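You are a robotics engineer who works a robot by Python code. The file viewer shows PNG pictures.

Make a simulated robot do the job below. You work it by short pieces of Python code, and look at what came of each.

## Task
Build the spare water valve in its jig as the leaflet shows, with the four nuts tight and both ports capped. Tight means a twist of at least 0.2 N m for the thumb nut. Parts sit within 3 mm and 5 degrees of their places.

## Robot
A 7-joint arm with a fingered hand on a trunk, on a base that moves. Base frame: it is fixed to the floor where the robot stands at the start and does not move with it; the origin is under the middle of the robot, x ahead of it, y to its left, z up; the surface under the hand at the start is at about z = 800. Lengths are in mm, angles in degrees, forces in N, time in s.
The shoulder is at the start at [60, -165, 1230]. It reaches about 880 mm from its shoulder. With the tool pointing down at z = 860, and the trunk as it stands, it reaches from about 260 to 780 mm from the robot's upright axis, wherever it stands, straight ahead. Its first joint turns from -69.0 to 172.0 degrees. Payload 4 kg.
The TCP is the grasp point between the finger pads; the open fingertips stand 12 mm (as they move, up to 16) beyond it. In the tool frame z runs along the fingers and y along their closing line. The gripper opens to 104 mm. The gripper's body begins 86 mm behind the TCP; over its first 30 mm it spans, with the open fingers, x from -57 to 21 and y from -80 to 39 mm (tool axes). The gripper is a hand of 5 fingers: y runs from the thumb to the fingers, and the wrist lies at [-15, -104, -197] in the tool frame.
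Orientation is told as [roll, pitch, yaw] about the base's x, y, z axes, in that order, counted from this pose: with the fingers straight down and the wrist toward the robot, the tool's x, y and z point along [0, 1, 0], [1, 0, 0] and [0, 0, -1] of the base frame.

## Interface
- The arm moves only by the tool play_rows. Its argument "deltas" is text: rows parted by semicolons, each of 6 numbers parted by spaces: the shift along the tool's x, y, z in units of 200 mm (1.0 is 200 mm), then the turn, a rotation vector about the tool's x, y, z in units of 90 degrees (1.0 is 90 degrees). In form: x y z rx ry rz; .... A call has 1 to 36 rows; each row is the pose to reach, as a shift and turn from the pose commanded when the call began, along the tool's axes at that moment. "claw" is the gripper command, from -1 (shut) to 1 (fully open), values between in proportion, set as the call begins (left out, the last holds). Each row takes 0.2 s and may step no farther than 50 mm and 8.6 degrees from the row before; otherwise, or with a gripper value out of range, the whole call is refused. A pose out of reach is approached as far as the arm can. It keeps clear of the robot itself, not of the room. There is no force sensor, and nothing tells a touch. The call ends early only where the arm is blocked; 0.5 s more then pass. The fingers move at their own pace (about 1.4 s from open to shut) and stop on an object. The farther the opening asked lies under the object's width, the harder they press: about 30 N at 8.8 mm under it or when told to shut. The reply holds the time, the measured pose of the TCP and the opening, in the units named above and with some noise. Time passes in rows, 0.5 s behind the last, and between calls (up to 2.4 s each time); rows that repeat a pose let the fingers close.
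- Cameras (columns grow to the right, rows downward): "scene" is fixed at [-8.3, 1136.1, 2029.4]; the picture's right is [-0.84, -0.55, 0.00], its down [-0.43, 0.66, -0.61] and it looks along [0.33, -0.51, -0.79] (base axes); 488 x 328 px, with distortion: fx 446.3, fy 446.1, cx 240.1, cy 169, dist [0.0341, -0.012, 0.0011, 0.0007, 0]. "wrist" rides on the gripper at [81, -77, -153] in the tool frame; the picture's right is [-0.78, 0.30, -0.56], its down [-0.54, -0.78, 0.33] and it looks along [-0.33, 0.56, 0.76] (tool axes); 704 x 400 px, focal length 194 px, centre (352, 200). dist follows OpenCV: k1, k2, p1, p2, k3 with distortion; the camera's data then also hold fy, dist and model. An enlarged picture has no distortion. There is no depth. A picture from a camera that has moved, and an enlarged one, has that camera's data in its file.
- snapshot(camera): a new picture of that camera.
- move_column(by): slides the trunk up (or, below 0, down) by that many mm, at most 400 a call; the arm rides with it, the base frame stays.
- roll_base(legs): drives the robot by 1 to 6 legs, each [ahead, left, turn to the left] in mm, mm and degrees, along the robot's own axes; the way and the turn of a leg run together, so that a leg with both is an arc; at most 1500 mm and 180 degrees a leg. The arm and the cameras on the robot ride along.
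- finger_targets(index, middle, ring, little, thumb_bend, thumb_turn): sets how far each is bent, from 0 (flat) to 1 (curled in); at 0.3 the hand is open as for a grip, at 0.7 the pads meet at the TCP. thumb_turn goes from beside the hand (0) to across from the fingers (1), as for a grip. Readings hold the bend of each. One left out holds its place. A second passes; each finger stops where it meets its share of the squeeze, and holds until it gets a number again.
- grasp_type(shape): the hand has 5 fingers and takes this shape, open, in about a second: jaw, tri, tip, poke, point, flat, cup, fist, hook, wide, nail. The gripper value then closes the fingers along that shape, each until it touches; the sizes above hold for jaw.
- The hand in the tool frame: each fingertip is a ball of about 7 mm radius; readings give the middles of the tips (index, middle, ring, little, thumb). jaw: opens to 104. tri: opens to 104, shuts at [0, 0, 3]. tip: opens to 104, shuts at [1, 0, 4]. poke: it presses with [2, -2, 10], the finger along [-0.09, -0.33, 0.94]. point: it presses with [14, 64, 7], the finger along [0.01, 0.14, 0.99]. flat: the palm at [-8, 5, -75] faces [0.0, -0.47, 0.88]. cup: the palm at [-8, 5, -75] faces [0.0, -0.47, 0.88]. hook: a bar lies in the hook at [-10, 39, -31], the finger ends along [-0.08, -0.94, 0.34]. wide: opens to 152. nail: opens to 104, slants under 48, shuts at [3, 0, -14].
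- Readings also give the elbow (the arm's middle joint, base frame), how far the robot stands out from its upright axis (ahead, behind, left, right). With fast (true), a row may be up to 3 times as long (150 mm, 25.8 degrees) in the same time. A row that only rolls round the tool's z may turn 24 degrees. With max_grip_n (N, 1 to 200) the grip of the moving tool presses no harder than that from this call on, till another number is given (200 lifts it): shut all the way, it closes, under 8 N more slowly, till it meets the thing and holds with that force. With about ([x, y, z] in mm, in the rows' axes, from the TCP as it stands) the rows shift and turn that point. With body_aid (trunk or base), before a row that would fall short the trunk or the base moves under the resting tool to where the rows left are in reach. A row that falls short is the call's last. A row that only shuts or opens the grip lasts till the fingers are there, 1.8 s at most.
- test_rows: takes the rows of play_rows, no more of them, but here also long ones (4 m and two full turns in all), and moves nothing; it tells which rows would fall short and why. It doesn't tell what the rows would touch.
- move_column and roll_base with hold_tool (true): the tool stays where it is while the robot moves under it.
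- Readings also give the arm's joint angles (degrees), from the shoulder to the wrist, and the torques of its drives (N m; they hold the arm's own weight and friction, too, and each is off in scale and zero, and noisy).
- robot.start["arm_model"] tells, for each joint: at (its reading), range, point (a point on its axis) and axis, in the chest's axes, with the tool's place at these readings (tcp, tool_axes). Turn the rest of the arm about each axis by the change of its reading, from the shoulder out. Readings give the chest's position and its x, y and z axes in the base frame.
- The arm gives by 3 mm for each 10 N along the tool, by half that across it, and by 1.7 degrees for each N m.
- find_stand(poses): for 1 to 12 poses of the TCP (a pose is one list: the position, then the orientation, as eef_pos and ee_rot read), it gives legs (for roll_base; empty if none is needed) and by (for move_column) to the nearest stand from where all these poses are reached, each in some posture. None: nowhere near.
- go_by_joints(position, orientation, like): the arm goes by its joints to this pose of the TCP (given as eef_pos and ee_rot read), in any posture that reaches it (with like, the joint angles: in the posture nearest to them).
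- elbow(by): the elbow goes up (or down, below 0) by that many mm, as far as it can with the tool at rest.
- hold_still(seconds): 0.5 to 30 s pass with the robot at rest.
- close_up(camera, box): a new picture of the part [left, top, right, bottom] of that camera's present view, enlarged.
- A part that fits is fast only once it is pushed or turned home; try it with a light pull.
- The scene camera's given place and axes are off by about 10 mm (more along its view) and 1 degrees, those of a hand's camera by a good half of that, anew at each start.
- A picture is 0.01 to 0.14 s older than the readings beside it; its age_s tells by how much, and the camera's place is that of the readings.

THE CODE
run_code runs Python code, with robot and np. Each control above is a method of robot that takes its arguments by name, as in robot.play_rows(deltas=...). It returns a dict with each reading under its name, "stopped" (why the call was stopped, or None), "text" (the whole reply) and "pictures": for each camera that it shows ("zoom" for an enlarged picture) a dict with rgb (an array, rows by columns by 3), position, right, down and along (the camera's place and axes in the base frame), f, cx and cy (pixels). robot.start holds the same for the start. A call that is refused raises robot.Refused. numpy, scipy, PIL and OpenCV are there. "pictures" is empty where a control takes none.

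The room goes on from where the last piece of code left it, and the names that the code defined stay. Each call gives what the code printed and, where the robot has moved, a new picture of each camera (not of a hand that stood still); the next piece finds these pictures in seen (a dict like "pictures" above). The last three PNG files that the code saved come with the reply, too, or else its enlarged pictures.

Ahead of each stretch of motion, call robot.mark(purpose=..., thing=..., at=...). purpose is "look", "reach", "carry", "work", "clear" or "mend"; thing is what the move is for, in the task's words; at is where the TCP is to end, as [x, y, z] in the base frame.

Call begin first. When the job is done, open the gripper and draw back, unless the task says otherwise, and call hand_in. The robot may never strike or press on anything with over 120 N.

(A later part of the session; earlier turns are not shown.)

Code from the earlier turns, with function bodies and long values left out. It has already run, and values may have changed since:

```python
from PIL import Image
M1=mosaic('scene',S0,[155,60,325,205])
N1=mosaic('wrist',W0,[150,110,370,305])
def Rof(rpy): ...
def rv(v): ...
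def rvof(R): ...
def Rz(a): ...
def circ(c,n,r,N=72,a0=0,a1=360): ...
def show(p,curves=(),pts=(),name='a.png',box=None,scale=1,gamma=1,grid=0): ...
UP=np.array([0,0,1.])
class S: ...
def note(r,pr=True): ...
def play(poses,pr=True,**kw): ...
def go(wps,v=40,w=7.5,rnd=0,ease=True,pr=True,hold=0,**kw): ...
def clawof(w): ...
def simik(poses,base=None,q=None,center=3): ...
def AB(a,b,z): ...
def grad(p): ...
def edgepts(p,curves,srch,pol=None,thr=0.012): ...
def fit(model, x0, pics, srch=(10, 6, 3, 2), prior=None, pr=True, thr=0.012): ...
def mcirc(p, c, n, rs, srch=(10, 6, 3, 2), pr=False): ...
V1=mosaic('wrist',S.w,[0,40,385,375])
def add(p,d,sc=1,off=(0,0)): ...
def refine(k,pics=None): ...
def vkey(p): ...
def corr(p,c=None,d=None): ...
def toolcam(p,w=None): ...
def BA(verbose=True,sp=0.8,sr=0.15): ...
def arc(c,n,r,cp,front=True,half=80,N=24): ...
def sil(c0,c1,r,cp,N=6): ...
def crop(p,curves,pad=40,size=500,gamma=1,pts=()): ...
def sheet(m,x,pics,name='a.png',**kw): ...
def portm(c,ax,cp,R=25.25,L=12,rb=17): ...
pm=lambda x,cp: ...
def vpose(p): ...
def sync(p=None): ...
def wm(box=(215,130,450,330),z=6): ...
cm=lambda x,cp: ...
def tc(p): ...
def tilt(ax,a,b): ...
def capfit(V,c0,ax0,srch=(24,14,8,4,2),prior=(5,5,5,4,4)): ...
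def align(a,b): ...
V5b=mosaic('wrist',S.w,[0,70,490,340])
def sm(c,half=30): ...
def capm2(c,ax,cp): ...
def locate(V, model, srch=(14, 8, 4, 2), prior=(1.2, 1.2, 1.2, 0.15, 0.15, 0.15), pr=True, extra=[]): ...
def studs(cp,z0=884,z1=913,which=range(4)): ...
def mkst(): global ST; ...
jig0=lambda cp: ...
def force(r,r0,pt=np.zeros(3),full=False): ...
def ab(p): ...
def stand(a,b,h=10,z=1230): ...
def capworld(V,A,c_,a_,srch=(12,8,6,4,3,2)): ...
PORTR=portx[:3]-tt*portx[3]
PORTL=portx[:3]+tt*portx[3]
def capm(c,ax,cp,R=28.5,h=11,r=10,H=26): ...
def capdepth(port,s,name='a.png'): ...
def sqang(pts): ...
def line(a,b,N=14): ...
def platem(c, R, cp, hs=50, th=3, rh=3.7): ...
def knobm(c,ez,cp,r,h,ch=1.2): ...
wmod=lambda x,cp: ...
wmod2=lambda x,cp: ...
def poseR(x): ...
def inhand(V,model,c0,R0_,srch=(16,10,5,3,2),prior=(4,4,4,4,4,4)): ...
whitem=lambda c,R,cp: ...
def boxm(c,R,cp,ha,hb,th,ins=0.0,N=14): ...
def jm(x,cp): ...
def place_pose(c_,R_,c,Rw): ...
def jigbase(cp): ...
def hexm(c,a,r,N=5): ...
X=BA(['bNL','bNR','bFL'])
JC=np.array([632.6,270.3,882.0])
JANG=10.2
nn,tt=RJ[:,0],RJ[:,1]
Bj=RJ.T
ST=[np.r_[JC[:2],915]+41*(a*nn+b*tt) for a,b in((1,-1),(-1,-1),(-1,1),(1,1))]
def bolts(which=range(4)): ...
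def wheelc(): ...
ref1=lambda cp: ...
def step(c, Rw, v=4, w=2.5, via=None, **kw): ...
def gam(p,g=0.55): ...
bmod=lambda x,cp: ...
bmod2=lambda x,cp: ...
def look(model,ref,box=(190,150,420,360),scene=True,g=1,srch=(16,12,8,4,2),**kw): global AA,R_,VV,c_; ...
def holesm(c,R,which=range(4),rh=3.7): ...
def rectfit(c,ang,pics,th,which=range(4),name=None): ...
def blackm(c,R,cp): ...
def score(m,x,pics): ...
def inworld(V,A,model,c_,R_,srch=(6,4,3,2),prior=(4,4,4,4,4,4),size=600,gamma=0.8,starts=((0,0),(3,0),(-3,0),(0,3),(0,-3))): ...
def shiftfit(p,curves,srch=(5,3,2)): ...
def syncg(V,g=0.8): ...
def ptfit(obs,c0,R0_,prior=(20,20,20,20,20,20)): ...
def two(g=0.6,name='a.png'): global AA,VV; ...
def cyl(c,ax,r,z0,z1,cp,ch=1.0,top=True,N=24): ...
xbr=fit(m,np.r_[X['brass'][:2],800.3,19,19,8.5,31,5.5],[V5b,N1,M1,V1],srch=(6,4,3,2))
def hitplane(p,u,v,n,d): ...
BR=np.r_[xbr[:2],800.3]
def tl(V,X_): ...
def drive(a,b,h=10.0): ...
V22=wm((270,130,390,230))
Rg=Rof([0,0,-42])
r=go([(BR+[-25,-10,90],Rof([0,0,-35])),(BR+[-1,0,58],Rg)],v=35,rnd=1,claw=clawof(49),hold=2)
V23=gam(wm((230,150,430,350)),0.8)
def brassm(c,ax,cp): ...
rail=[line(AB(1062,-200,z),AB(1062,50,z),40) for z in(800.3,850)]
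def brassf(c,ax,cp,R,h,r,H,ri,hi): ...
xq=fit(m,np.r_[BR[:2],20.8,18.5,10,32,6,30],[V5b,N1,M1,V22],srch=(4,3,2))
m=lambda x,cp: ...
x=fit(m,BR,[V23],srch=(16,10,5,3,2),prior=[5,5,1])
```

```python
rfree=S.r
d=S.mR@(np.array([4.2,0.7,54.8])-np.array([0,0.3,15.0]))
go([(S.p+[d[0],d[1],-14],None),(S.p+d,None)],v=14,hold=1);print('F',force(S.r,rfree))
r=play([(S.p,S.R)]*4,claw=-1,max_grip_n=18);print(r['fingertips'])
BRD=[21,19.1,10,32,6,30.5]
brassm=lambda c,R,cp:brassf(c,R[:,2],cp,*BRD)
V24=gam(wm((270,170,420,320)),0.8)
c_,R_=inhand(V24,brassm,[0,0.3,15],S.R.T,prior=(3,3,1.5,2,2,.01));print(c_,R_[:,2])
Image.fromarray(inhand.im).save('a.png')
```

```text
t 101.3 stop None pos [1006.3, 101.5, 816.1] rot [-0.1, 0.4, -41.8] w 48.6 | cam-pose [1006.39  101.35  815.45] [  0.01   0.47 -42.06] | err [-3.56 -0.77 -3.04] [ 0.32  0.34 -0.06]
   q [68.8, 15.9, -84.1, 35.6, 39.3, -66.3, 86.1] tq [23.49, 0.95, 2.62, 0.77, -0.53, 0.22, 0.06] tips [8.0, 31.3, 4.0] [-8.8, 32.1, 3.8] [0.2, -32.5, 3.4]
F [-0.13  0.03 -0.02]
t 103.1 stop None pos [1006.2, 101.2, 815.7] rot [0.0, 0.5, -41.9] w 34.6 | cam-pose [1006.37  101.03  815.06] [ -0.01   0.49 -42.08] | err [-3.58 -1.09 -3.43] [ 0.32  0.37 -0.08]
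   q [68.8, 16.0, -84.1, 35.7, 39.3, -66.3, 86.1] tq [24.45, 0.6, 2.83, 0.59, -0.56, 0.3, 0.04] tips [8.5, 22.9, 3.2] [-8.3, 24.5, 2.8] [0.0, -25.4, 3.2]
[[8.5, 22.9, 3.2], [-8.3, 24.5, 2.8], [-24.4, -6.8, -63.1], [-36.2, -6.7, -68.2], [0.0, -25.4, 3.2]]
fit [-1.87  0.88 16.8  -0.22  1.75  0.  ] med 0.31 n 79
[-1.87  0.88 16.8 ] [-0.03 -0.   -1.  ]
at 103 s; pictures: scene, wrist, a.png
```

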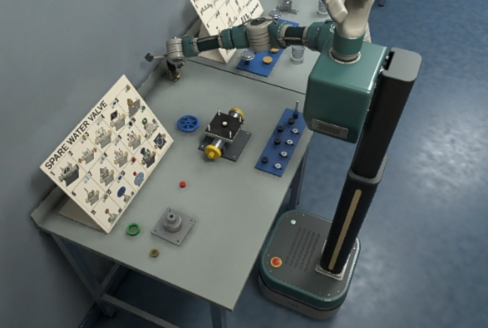

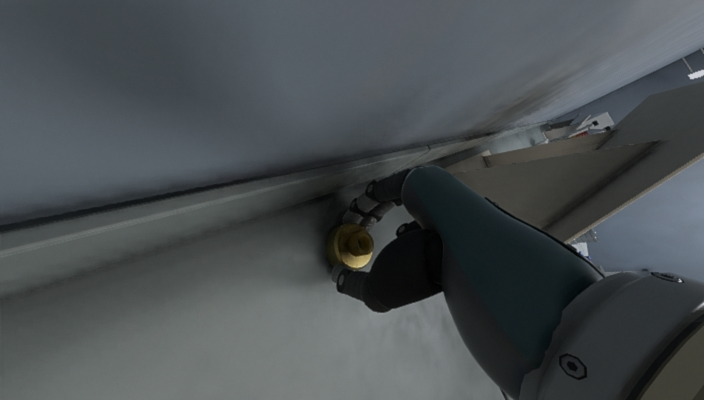

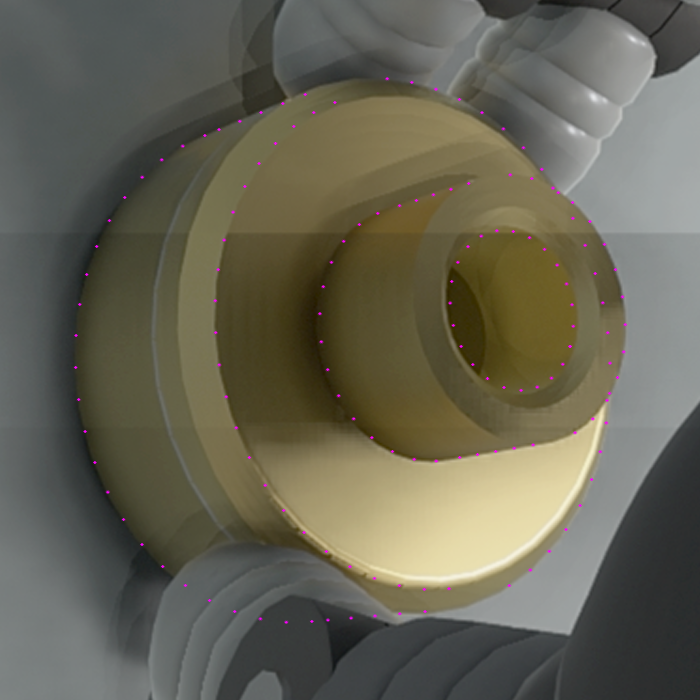

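```python
robot.mark(purpose='carry',thing='brass compressor piece',at=[632,270,905])
go([(S.p+[-2,0,45],None),(S.p+[-40,10,100],Rof([0,0,-30])),(AB(836,75,962),Rof([0,0,10]))],v=35,rnd=1)
drive(100,230);
```

```text
t 105.8 stop None pos [805.2, 220.4, 962.9] rot [-0.1, 0.1, 10.3] w 31.9 | cam-pose [807.22 220.9  961.53] [ 0.01  0.04 10.12] | err [-2.28 -0.96 -0.47] [0.   0.04 0.12]
   q [76.6, 41.4, -85.9, 109.5, 43.7, -76.0, 72.5] tq [18.3, 0.83, 6.2, 0.8, -0.64, 0.59, 0.0] tips [8.5, 22.9, 3.2] [-9.4, 23.7, 4.5] [0.8, -24.6, 2.4]
t 107.8 stop None pos [623.7, 265.2, 962.1] rot [0.0, 0.0, 9.9] w 31.8 | cam-pose [623.24 264.64 963.06] [-0.08  0.1   9.74] | err [ 1.11 -2.22  1.06] [-0.09  0.09  0.04]
   q [76.5, 41.5, -85.9, 109.7, 43.7, -76.1, 72.6] tq [19.08, 0.39, 6.32, 0.64, -0.55, 0.58, 0.0] tips [8.8, 22.0, 3.3] [-9.4, 23.7, 4.5] [-0.8, -25.0, 3.2]
[49.3, 244.5, 9.9] [ 92. 232.   0.]
at 108 s; pictures: scene, wrist
```

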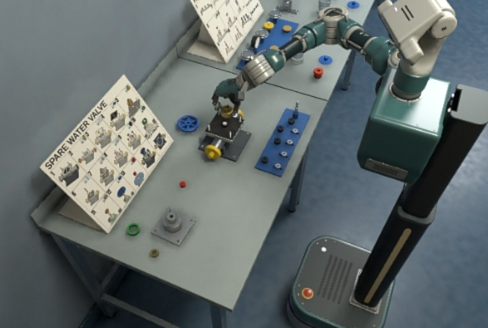

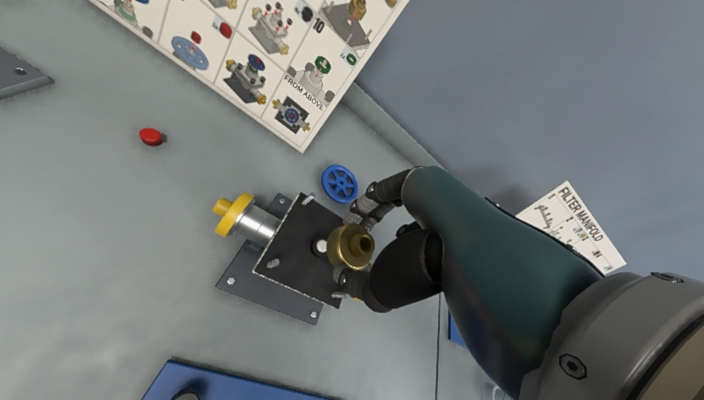

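```python
def tops(which=(1,2,3)): return [circ(ST[i],UP,1.85,16) for i in which]
ref2=lambda cp:bolts([1,2,3])+wheelc()+capm2(PORTL-tt*9,tt,cp)+tops((2,3))
VV=gam(wm((190,150,420,360)),0.8);AA=gam(sm(JC+[0,0,55]),0.8)
locate(VV,ref2,srch=(12,8,4,2),prior=(1.5,1.5,1.5,.2,.2,.2))
bm=lambda x,cp:[circ(np.r_[x[:2],899.8],UP,5.7,30)]+boxm(np.r_[x[2:4],888.4],Rz(x[4]),cp,52,52,0.0,N=24)
xk=fit(bm,np.r_[JC[:2],JC[:2],JANG],[VV,AA],srch=(5,3,2));print(Bj@(np.r_[xk[:2],882]-JC),Bj@(np.r_[xk[2:4],882]-JC))
show(VV,ref2(corr(VV)['position'])+bm(xk,corr(VV)['position']),name='b.png',scale=0.8)
c_,R_=inhand(VV,brassm,c_,R_,prior=(3,3,3,4,4,.01));print(c_,R_[:,2])
def inaxis(V,A,model,c_,R_,srch=(6,4,3,2),size=500,gamma=1,prior=(3,3,3,4,4),org=None):
    p,R=vpose(V);c0=p+R@c_;R0_=R@R_
    m=lambda x,cp:model(x[:3],rv([x[3],x[4],0])@R0_,cp);pics=[V]+([A] if A is not None else [])
    x=fit(m,np.r_[c0,0,0],pics,srch=srch,prior=prior);sheet(m,x,pics,'a.png',size=size,gamma=gamma,pad=25)
    c=x[:3];Rw=rv([x[3],x[4],0])@R0_
    print('obj (n,t,z)',Bj@(c-(JC if org is None else org)),'tilt',np.degrees(Bj@Rw[:,2])[:2],'in hand',R.T@(c-p))
    return c,Rw,R.T@(c-p),R.T@Rw
inaxis(VV,None,brassm,c_,R_)
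c,Rw,c_,R_=inaxis(VV,AA,brassm,c_,R_)
```

```text
locate [ 0.19  1.1  -1.33 -0.01 -0.08  0.07] med 0.24 n 138
fit [632.79 270.53 631.64 269.65  10.09] med 0.43 n 140
[0.23 0.19 0.  ] [-1.05 -0.47  0.  ]
fit [-2.51  0.87 16.81  0.01  2.13 -0.  ] med 0.25 n 73
[-2.51  0.87 16.81] [-0.07 -0.   -1.  ]
fit [624.71 263.38 944.98  -0.03  -0.07] med 0.29 n 79
obj (n,t,z) [-8.99 -5.41 62.98] tilt [-0.27 -3.74] in hand [-2.51  0.86 16.76]
fit [624.09 263.71 946.25  -0.44   0.35] med 0.48 n 155
obj (n,t,z) [-9.54 -4.97 64.25] tilt [ 0.22 -3.4 ] in hand [-2.08  0.31 15.49]
at 108 s; pictures: b.png, a.png
```

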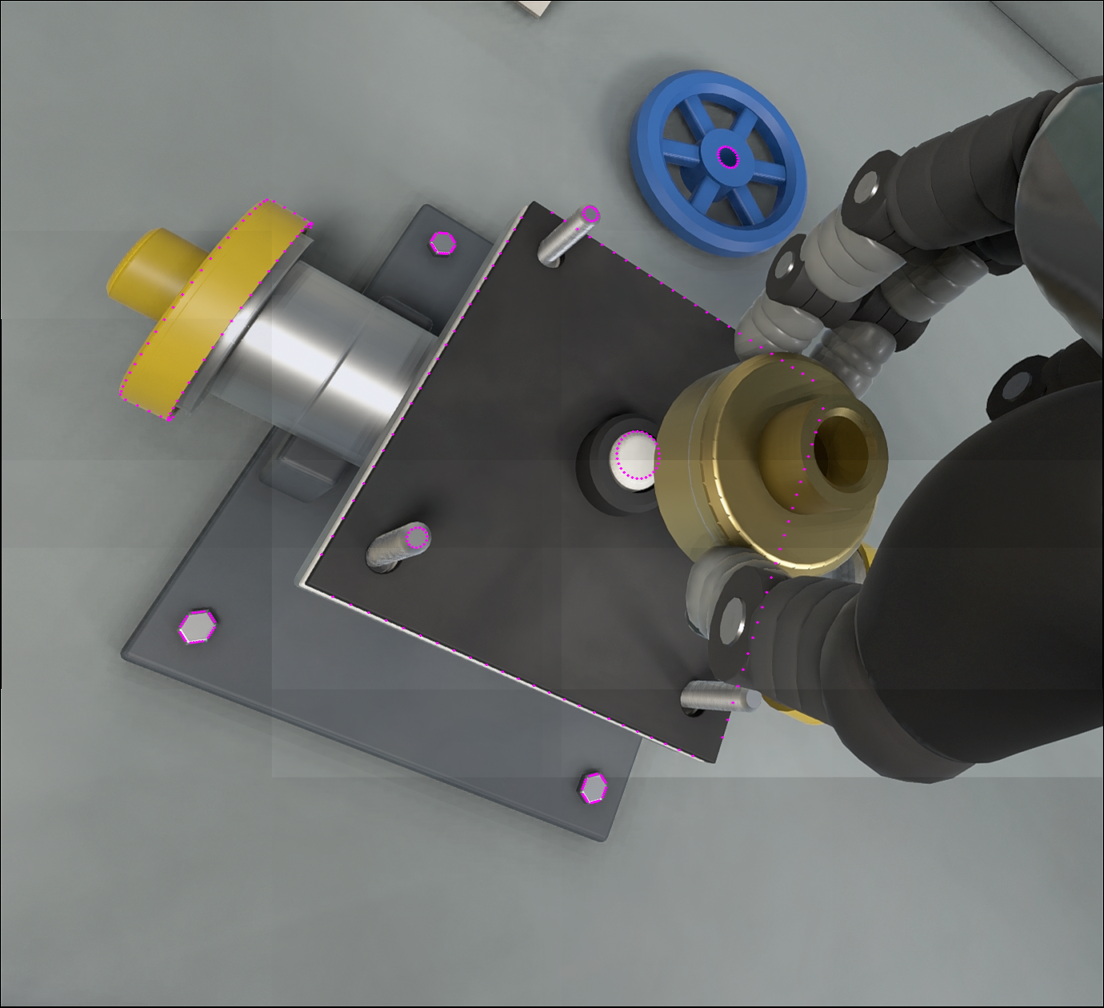

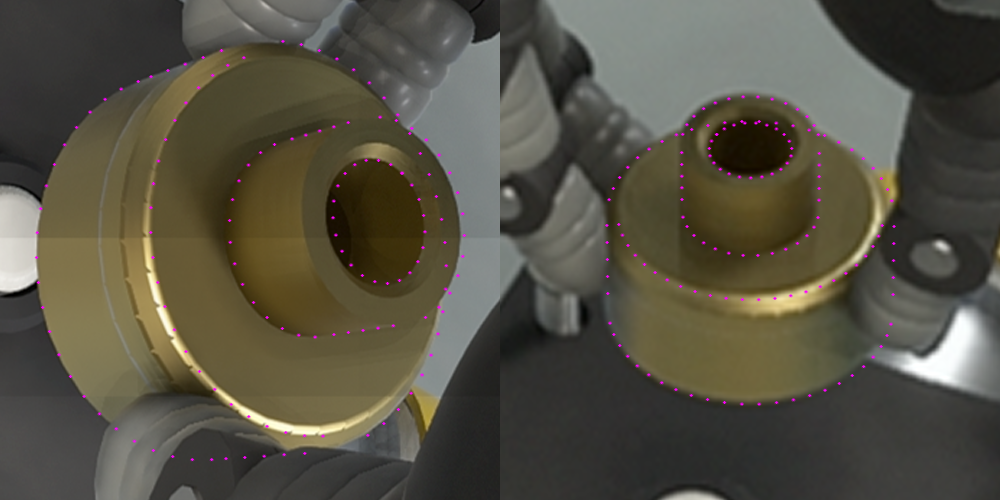

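```python
def upright(Rw): return align(Rw[:,2],UP)@Rw
BOSS=JC-0.6*nn-0.3*tt
c_=(c_+np.array([-2.5,0.86,16.76]))/2
syncg(VV,0.7)
step(np.r_[BOSS[:2],903],upright(S.R@R_),v=14,w=3,via=np.r_[BOSS[:2],918],hold=1)
def lookax(model,ref,box=(190,150,420,360),g=0.8,zc=30,org=None,scene=True,srch=(12,8,4,2),**kw):
    global c_,R_,VV,AA
    VV=gam(wm(box),g);AA=gam(sm(JC+[0,0,zc]),g) if scene else None
    locate(VV,ref,srch=(12,8,4,2),prior=(1.5,1.5,1.5,.2,.2,.2))
    cw,Rw_=inhand(VV,model,c_,R_,srch=srch,prior=(3,3,3,4,4,.01))
    p,R=vpose(VV);print('wrist only',Bj@(p+R@cw-(JC if org is None else org)),np.degrees(Bj@R@Rw_[:,2])[:2],cw)
    c,Rw,c_,R_=inaxis(VV,AA,model,cw,Rw_,org=org,**kw)
    print('arm err',Bj@(p-S.p),Bj@rvof(R@S.R.T))
    return c,Rw
c,Rw=lookax(brassm,ref2,org=BOSS)
```

```text
t 110.1 stop None pos [631.6, 271.9, 918.2] rot [-3.3, 0.0, 9.9] w 31.7 | cam-pose [630.72 271.6  918.8 ] [-3.15  0.06  9.8 ] | err [-0.15 -1.41 -0.15] [0.31 0.32 0.02]
   q [73.1, 37.7, -88.4, 104.9, 38.0, -75.2, 73.0] tq [18.99, 0.22, 6.33, 1.1, -0.63, 0.47, 0.01] tips [8.8, 22.0, 3.3] [-9.4, 23.7, 4.5] [0.6, -25.1, 2.9]
locate [ 1.48  0.87 -1.09 -0.24 -0.35  0.03] med 0.27 n 129
fit [-1.69  0.68 16.53 -0.63  0.36  0.  ] med 0.36 n 86
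wrist only [ 1.33 -0.17 19.3 ] [-0.67 -0.43] [-1.69  0.68 16.53]
fit [633.26 270.01 901.46   0.01   0.16] med 0.46 n 147
obj (n,t,z) [ 1.2  -0.1  19.46] tilt [-0.51 -0.47] in hand [-1.63  0.56 16.37]
arm err [ 1.21 -0.77 -1.25] [ 0.07 -0.04  0.05]
at 110 s; pictures: scene, wrist, a.png
```

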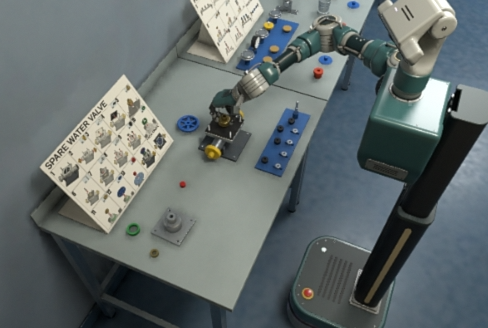

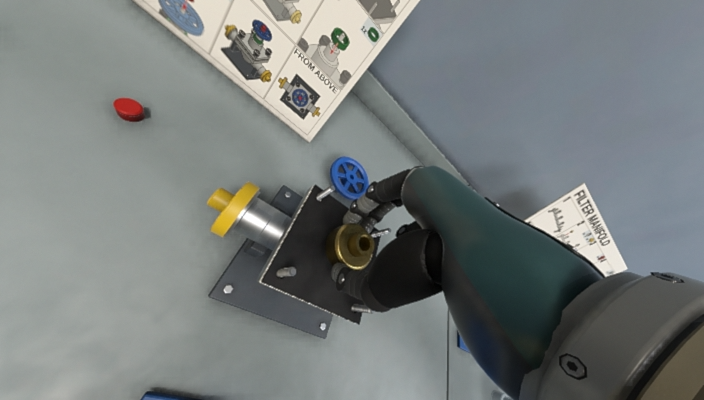

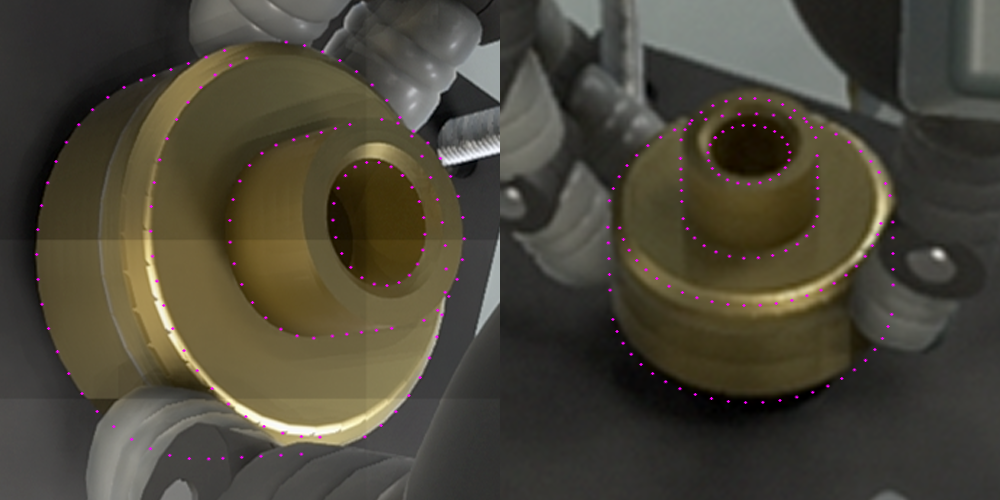

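```python
rfree=S.r
go([(S.p-0.9*nn-0.1*tt-1.5*UP,None),(S.p-0.9*nn-0.1*tt-14.5*UP,None)],v=3.5);print('F',Bj@force(S.r,rfree))
c,Rw=lookax(brassm,ref2,org=BOSS)
```

```text
t 111.5 stop None pos [629.3, 271.9, 904.4] rot [-3.3, 0.0, 10.0] w 31.7 | cam-pose [630.52 272.3  905.07] [-3.2  -0.01  9.81] | err [ 0.51 -0.45  0.62] [0.27 0.25 0.03]
   q [71.6, 37.4, -88.8, 104.0, 36.4, -74.1, 73.4] tq [17.84, 0.74, 5.68, 1.42, -0.56, 0.57, 0.06] tips [8.8, 22.0, 3.3] [-9.4, 23.7, 4.5] [-0.1, -24.7, 2.6]
F [ 0.34  0.59 -1.66]
locate [ 1.2   0.37 -0.7  -0.07 -0.17  0.05] med 0.24 n 132
fit [-2.14  0.7  16.41  0.28  0.48 -0.  ] med 0.34 n 80
wrist only [ 0.88 -0.29  6.11] [-0.14 -1.1 ] [-2.14  0.7  16.41]
fit [632.72 270.01 888.55   0.12   0.36] med 0.48 n 169
obj (n,t,z) [ 0.67 -0.01  6.55] tilt [ 0.19 -1.28] in hand [-1.89  0.49 15.95]
arm err [ 1.67 -0.38 -0.09] [0.21 0.05 0.08]
at 112 s; pictures: scene, wrist, a.png
```

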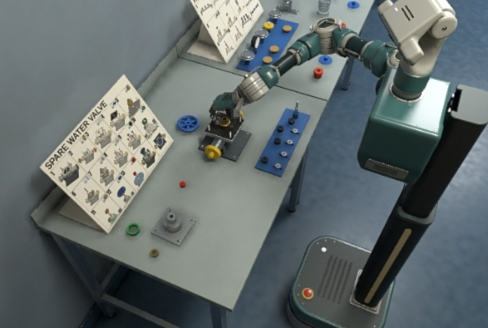

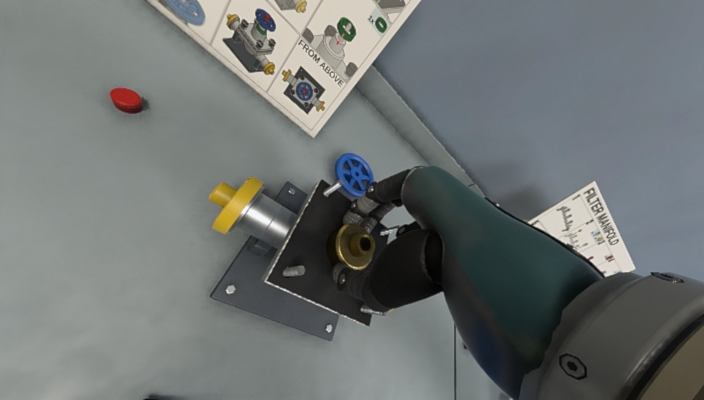

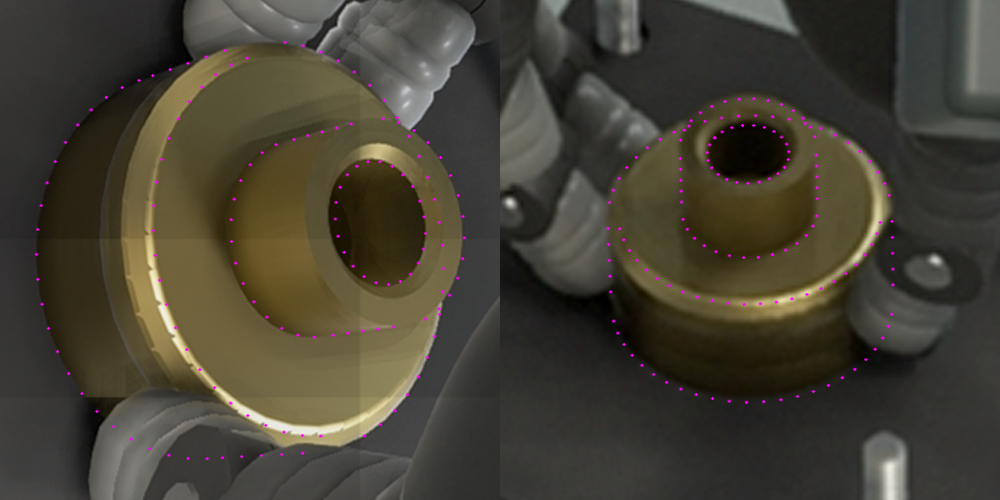

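```python
robot.mark(purpose='work',thing='brass compressor piece',at=[631,272,903])
go([(S.p-4*UP,None)],v=2);print('F',Bj@force(S.r,rfree))
robot.mark(purpose='clear',thing='brass compressor piece',at=[600,230,975])
go([(S.p+4*UP,None)],claw=clawof(54),hold=1,pr=False)
go([(S.p+35*UP,None),(np.array([590,215,975.]),Rof([0,0,15]))],v=30,rnd=1)
def stemf(c,ax,cp,r1,z1,r2,z2,zb): return [*sil(c+ax*zb,c+ax*z1,r1,cp,12),*sil(c+ax*z1,c+ax*(z2-1),r2,cp,8),circ(c+ax*z2,ax,r2-1,16)]
m=lambda x,cp:stemf(np.r_[x[:2],800],UP,cp,*x[2:6],x[6])+cyl(np.r_[x[:2],800],UP,x[7],6,x[6],cp,0.5)
xs=fit(m,np.r_[X['stem'][:2],5.5,62,4.5,90,30,10],[V1,N1,M1],srch=(6,4,3,2));sheet(m,xs,[V1,N1,M1],size=550,pad=15)
```

```text
t 112.4 stop None pos [630.1, 272.1, 903.7] rot [-3.3, -0.3, 10.0] w 31.7 | cam-pose [631.02 272.98 903.6 ] [-3.13 -0.26  9.81] | err [1.01 0.23 3.15] [0.38 0.02 0.02]
   q [71.3, 37.5, -88.9, 104.0, 36.0, -73.8, 73.5] tq [16.05, 1.25, 4.42, 1.22, -0.26, 0.25, 0.02] tips [8.8, 22.0, 3.3] [-9.4, 23.7, 4.5] [-0.1, -24.7, 2.6]
F [-0.46 -0.3  -4.16]
t 115.1 stop None pos [592.6, 215.8, 974.9] rot [0.1, -0.1, 15.0] w 54.0 | cam-pose [593.16 215.26 973.96] [ 0.06  0.18 14.85] | err [ 3.16  0.26 -1.04] [ 0.01  0.19 -0.15]
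   q [76.4, 52.8, -85.3, 119.1, 46.1, -71.9, 66.7] tq [15.64, 0.75, 5.59, 0.51, -0.48, 0.47, 0.05] tips [9.3, 34.2, 4.0] [-8.6, 34.0, 4.3] [-0.1, -35.1, 2.3]
code15:8: RuntimeWarning: invalid value encountered in sqrt
  n=c1-c0;n=n/np.linalg.norm(n);d=cp-c0;d=d-n*(d@n);D=np.linalg.norm(d);d/=D;e=np.cross(n,d);ca=r/D;sa=np.sqrt(1-ca*ca)
fit [478.53  24.04   5.94  28.6    4.37  89.48  28.6   10.37] med 0.35 n 151
at 115 s; pictures: scene, wrist, a.png
```

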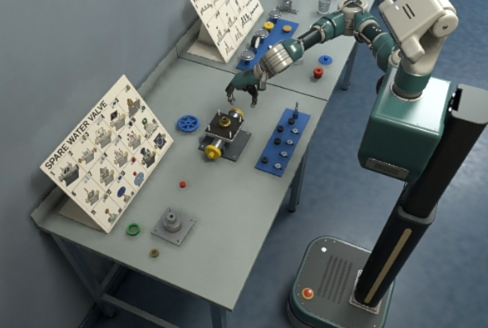

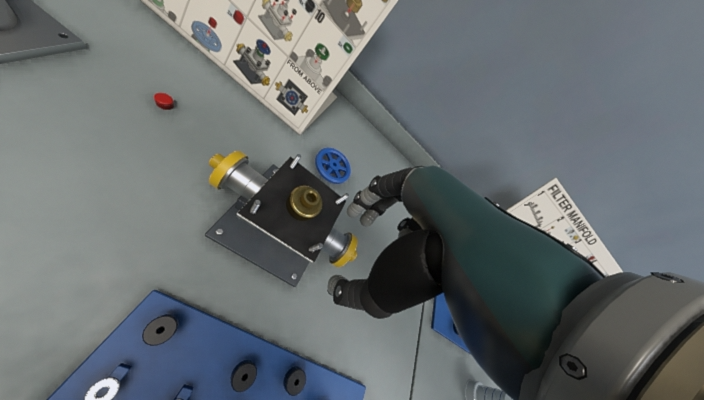

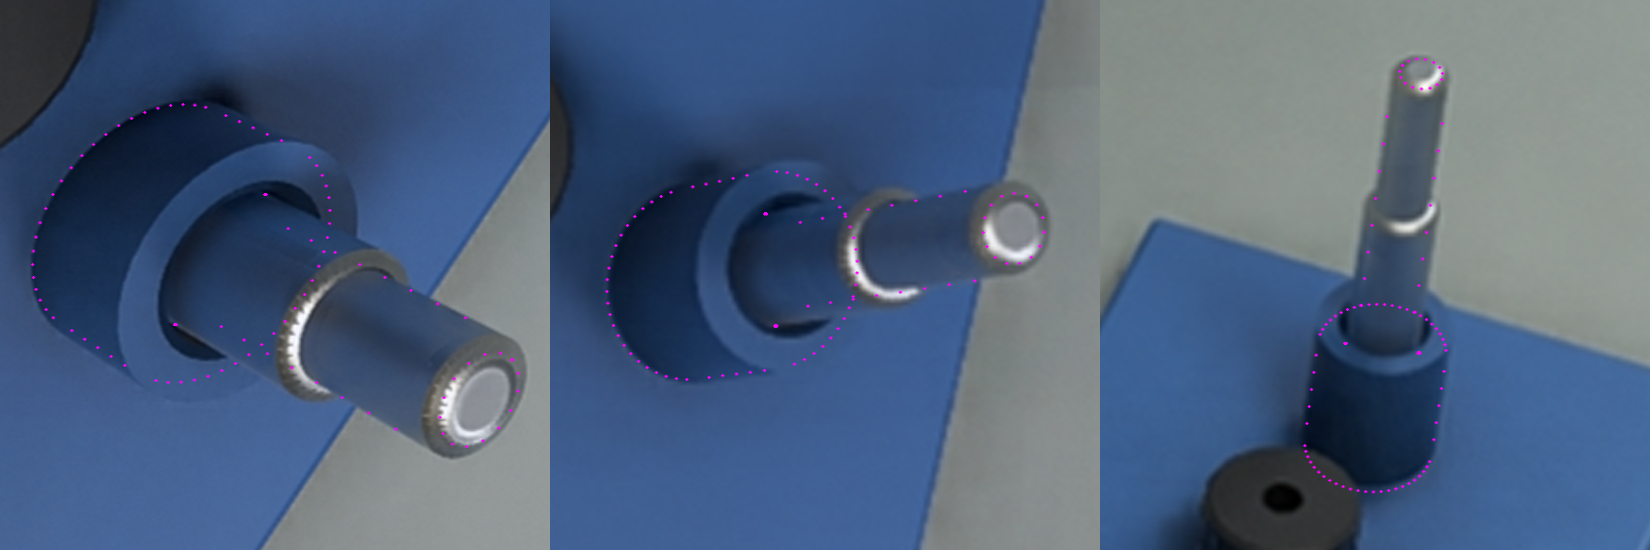

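```python
VV=gam(wm((195,130,375,300)),0.8);AA=gam(sm(JC+[0,0,25]),0.8)
ref3=lambda cp:bolts([1,2])+wheelc()+capm2(PORTL-tt*9,tt,cp)+capm2(PORTR+tt*9,-tt,cp)+tops((0,1,2,3))
locate(VV,ref3,srch=(12,8,4,2),prior=(1.5,1.5,1.5,.2,.2,.2))
m=lambda x,cp:brassf(x[:3],UP,cp,*BRD)
for pics in([VV],[AA],[VV,AA]):
    x=fit(m,np.r_[BOSS[:2],888.4],pics,srch=(5,3,2),prior=[2,2,0.3]);print(Bj@(x-JC))
HOLE=x+[0,0,32];sheet(m,x,[VV,AA],'b.png',size=400,pad=20)
STEM=np.array([478.6,24.1,889.5])
robot.mark(purpose='reach',thing='stem',at=[479,24,881])
r=robot.grasp_type(shape='tip');note(r,False)
Rg=Rof([0,0,35])
r=go([(STEM+[15,25,60],Rg),(STEM+[0,0,22],Rg)],v=40,rnd=1,claw=clawof(24),hold=2,max_grip_n=12)
V25=gam(wm((270,170,420,320)),0.8);A25=gam(sm(STEM-[0,0,20]),0.8)
def stemm(c,R,cp,z0=0):
    ax=R[:,2] # c = top centre
    return [*sil(c-ax*(83-z0),c-ax*27.5,5.5,cp,16),*sil(c-ax*26.5,c-ax*1,4.5,cp,8),arc(c-ax*1.3,ax,4.5,cp,False,80,14)]+([arc(c-ax*82,ax,5.5,cp,True,70,14)] if z0==0 else [])
m=lambda x,cp:stemm(x[:3],np.eye(3),cp,30)
x=fit(m,STEM,[V25],srch=(14,8,4,2),prior=[3,3,0.5]);print(S.mR.T@(x-S.mp));sheet(m,x,[V25,A25],size=500)
```

```text
locate [ 0.74 -0.37  0.54  0.02 -0.22  0.01] med 0.25 n 166
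fit [632.98 269.44 887.61] med 0.27 n 112
[ 0.22 -0.91  5.61]
fit [633.18 268.68 888.41] med 0.18 n 111
[ 0.29 -1.7   6.41]
fit [632.53 269.45 888.58] med 0.41 n 184
[-0.22 -0.83  6.58]
t 118.3 stop None pos [478.3, 25.1, 911.5] rot [-0.1, 0.2, 35.2] w 24.6 | cam-pose [479.63  24.99 910.16] [-0.01  0.35 35.08] | err [ 1.03  0.89 -1.34] [-0.21  0.27  0.08]
   q [64.4, 95.3, -91.5, 129.8, 59.6, -32.8, 21.7] tq [6.84, 4.44, 4.81, 1.1, -0.07, 0.79, 0.03] tips [0.6, 18.4, 3.8] [-10.0, -2.6, -46.3] [0.4, -19.0, 2.6]
fit [474.24  25.77 895.86] med 0.2 n 37
[ 3.74 -3.87 14.32]
at 118 s; pictures: scene, wrist, b.png, a.png
```

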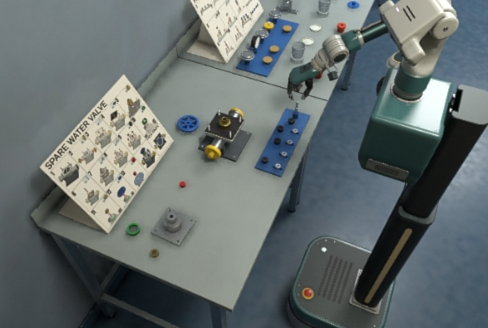

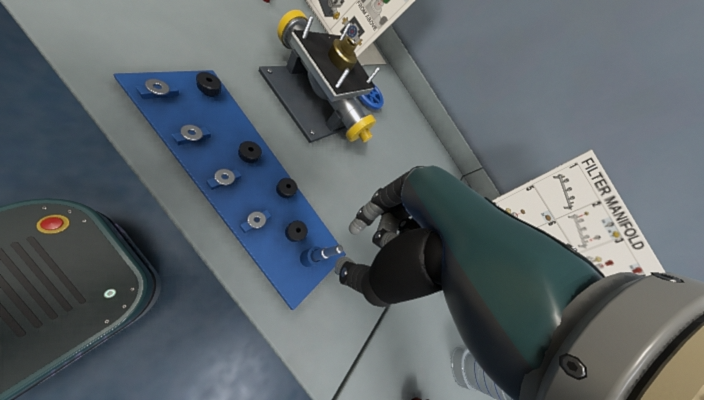

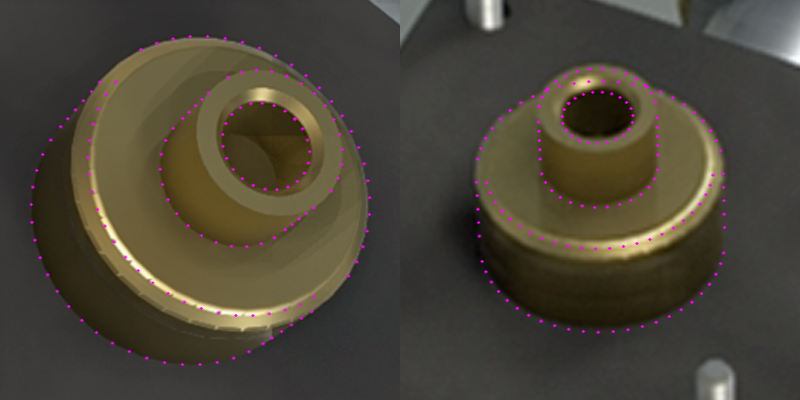

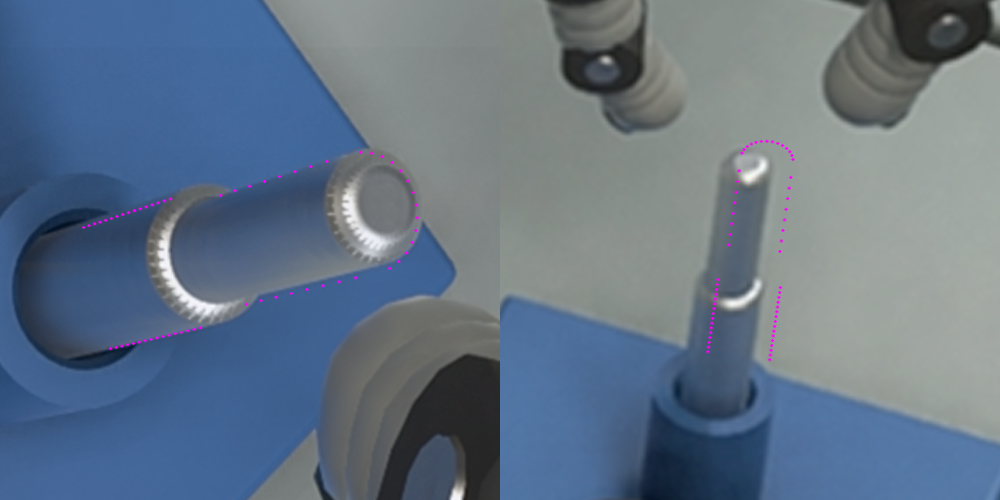

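```python
V25=gam(wm((110,50,400,320)),0.8)
reftray=lambda cp,ws=('w1','w2','w3','w4'),ns=('n1','n2','n3','n4'):[circ(X[k],UP,r_,24) for k in ws for r_ in(9.5,3.45)]+[circ(X[k],UP,3.25,24) for k in ns]+bolts([1,2])
locate(V25,reftray,srch=(12,8,4,2),prior=(1.5,1.5,1.5,.2,.2,.2))
print(vpose(V25)[0],S.p)
m=lambda x,cp:[arc(x[:3]-UP*1.3,UP,x[3],cp,False,100,20),*sil(x[:3]-UP*x[5],x[:3]-UP*1,x[3],cp,10),*sil(x[:3]-UP*52,x[:3]-UP*(x[5]+1),x[4],cp,10),arc(x[:3]-UP*(x[5]+1),UP,x[4],cp,True,80,14)]
x=fit(m,np.r_[STEM,4.5,5.5,27],[V25,A25,V1,N1],srch=(6,4,3,2),prior=[2,2,2,.3,.3,3]);sheet(m,x,[V25,A25,V1],size=400,pad=15);xs=x
print(tl(V25,x[:3]))
```

```text
locate [-0.91 -0.65  1.1   0.02 -0.25 -0.05] med 0.29 n 289
[478.71  24.34 911.26] [478.6  24.1 911.5]
fit [478.64  23.99 889.55   4.48   5.94  24.53] med 0.26 n 200
[-0.19 -0.21 21.71]
at 118 s; pictures: a.png
```

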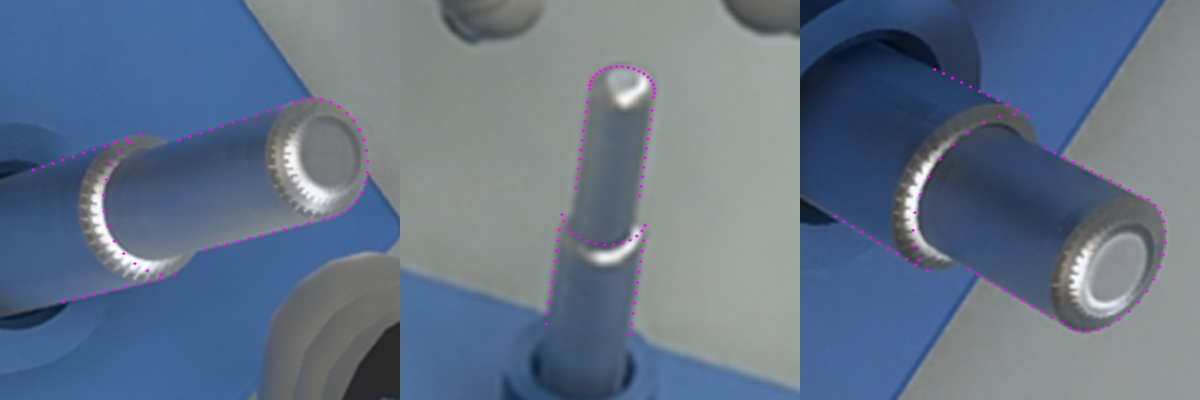

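```python
syncg(V25,0.8);STEM=xs[:3]
go([(STEM-S.R@np.array([0.5,-0.4,-8.5]),None)],v=12,hold=1,pr=False)
r=play([(S.p,S.R)]*4,claw=-1,max_grip_n=12);rfree=r
robot.mark(purpose='carry',thing='stem',at=[632,270,985])
r=go([(S.p+36*UP,None)],v=9);print('F',force(r,rfree))
V26=gam(wm((110,50,400,320)),0.8);A26=gam(sm(STEM+[0,0,0]),0.8)
locate(V26,reftray,srch=(12,8,4,2),prior=(1.5,1.5,1.5,.2,.2,.2))
def stemm(c,R,cp,L=83):
    ax=R[:,2] # c = bottom centre
    return [*sil(c+ax*1,c+ax*(L-28),5.95,cp,20),*sil(c+ax*(L-26),c+ax*(L-1),4.5,cp,8),arc(c+ax*(L-1.3),ax,4.5,cp,False,90,14),arc(c+ax*1.2,ax,5.95,cp,True,75,14)]
c_=np.array([0.5,-0.4,-8.5+83]);R_=S.R.T
c,Rw,c_,R_=inaxis(V26,A26,stemm,c_,R_,srch=(16,10,6,4,3,2),size=700,org=STEM)
```

```text
t 121.7 stop None pos [480.7, 23.4, 881.0] rot [-0.1, 0.2, 35.2] w 6.7 | cam-pose [479.49  24.03 880.52] [ 0.03  0.25 35.12] | err [ 0.24  0.25 -0.52] [0.04 0.2  0.1 ]
   q [61.7, 92.6, -94.2, 126.9, 52.7, -28.9, 26.1] tq [7.1, 5.49, 4.69, 1.54, -0.14, 0.91, 0.04] tips [2.0, 8.6, 4.4] [-9.2, -3.2, -56.6] [0.4, -8.4, 1.3]
t 123.3 stop None pos [479.6, 24.5, 917.5] rot [-0.1, 0.2, 35.2] w 5.6 | cam-pose [479.36  24.41 916.03] [ 0.03  0.24 35.  ] | err [ 0.11  0.62 -1.02] [ 0.05  0.19 -0.02]
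   q [63.7, 95.6, -89.6, 130.1, 61.0, -33.5, 20.9] tq [7.1, 5.14, 4.98, 1.26, -0.11, 0.87, 0.07] tips [2.0, 8.6, 4.4] [-9.2, -2.3, -58.9] [0.6, -9.2, 3.0]
F [ 0.05 -0.17  0.22]
locate [ 0.41 -0.12  1.11 -0.07 -0.23  0.05] med 0.27 n 277
fit [476.18  24.85 843.91  -1.92   1.29] med 0.28 n 131
obj (n,t,z) [ -2.27   1.28 -45.63] tilt [1.57 1.69] in hand [ 2.71 -2.51 73.23]
at 123 s; pictures: scene, wrist, a.png
```

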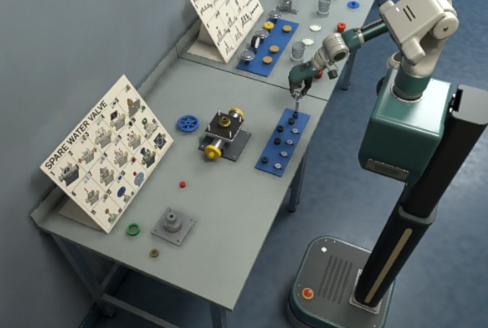

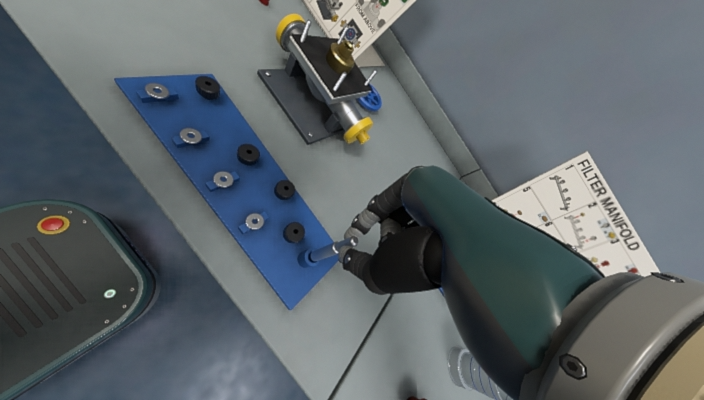

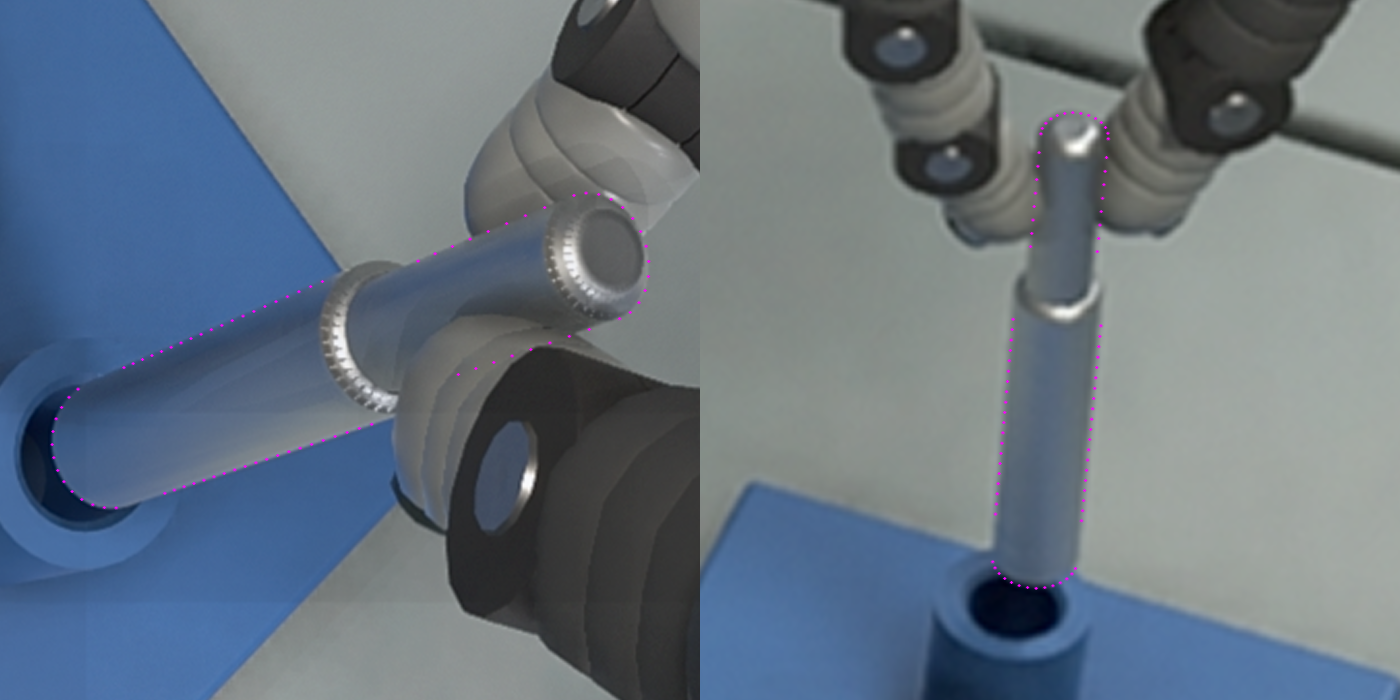

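```python
HOLE=JC+Bj.T@np.array([-0.1,-0.9,38.4])
syncg(V26,0.5)
Rw=upright(Rz(-12)@S.R@R_)
pp,Rp=place_pose(c_,R_,HOLE+7*UP,Rw)
r=go([(S.p+[25,40,70],None),(pp+[-30,-45,18],Rp),(pp+[0,0,10],Rp),(pp,Rp)],v=35,rnd=1,hold=2)
ref4=lambda cp:bolts([1,2])+wheelc()+capm2(PORTL-tt*9,tt,cp)+tops((1,2,3))
c,Rw=lookax(stemm,ref4,org=HOLE,zc=70,box=(170,130,400,340),srch=(20,12,8,4,2),size=700)
show(VV,ref4(corr(VV)['position'])+[circ(HOLE,UP,7.6,30),circ(HOLE,UP,10,30)],name='b.png',scale=0.7)
```

```text
t 126.2 stop None pos [635.0, 265.6, 1001.6] rot [0.9, -2.2, 23.1] w 5.3 | cam-pose [ 636.66  265.61 1002.6 ] [ 0.96 -2.03 23.06] | err [ 2.68 -0.41  1.96] [0.21 0.1  0.05]
   q [79.1, 45.4, -82.9, 109.1, 51.3, -67.0, 56.0] tq [17.71, -0.16, 6.17, 0.25, -0.5, 0.78, 0.03] tips [2.0, 8.6, 4.4] [-9.2, -2.3, -58.9] [2.5, -8.7, 3.3]
locate [-0.38 -0.68 -1.41 -0.03 -0.12 -0.1 ] med 0.16 n 129
fit [ 4.61 -3.54 71.04  0.09 -0.21 -0.  ] med 0.15 n 71
wrist only [0.65 0.32 9.75] [-0.01  0.05] [ 4.61 -3.54 71.04]
fit [633.82 269.58 928.69   0.15   0.41] med 0.34 n 124
obj (n,t,z) [ 1.17 -0.03  8.29] tilt [ 0.36 -0.16] in hand [ 4.13 -3.15 72.51]
arm err [ 2.08 -1.48  0.55] [ 0.17 -0.05 -0.05]
at 126 s; pictures: scene, wrist, a.png, b.png
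```

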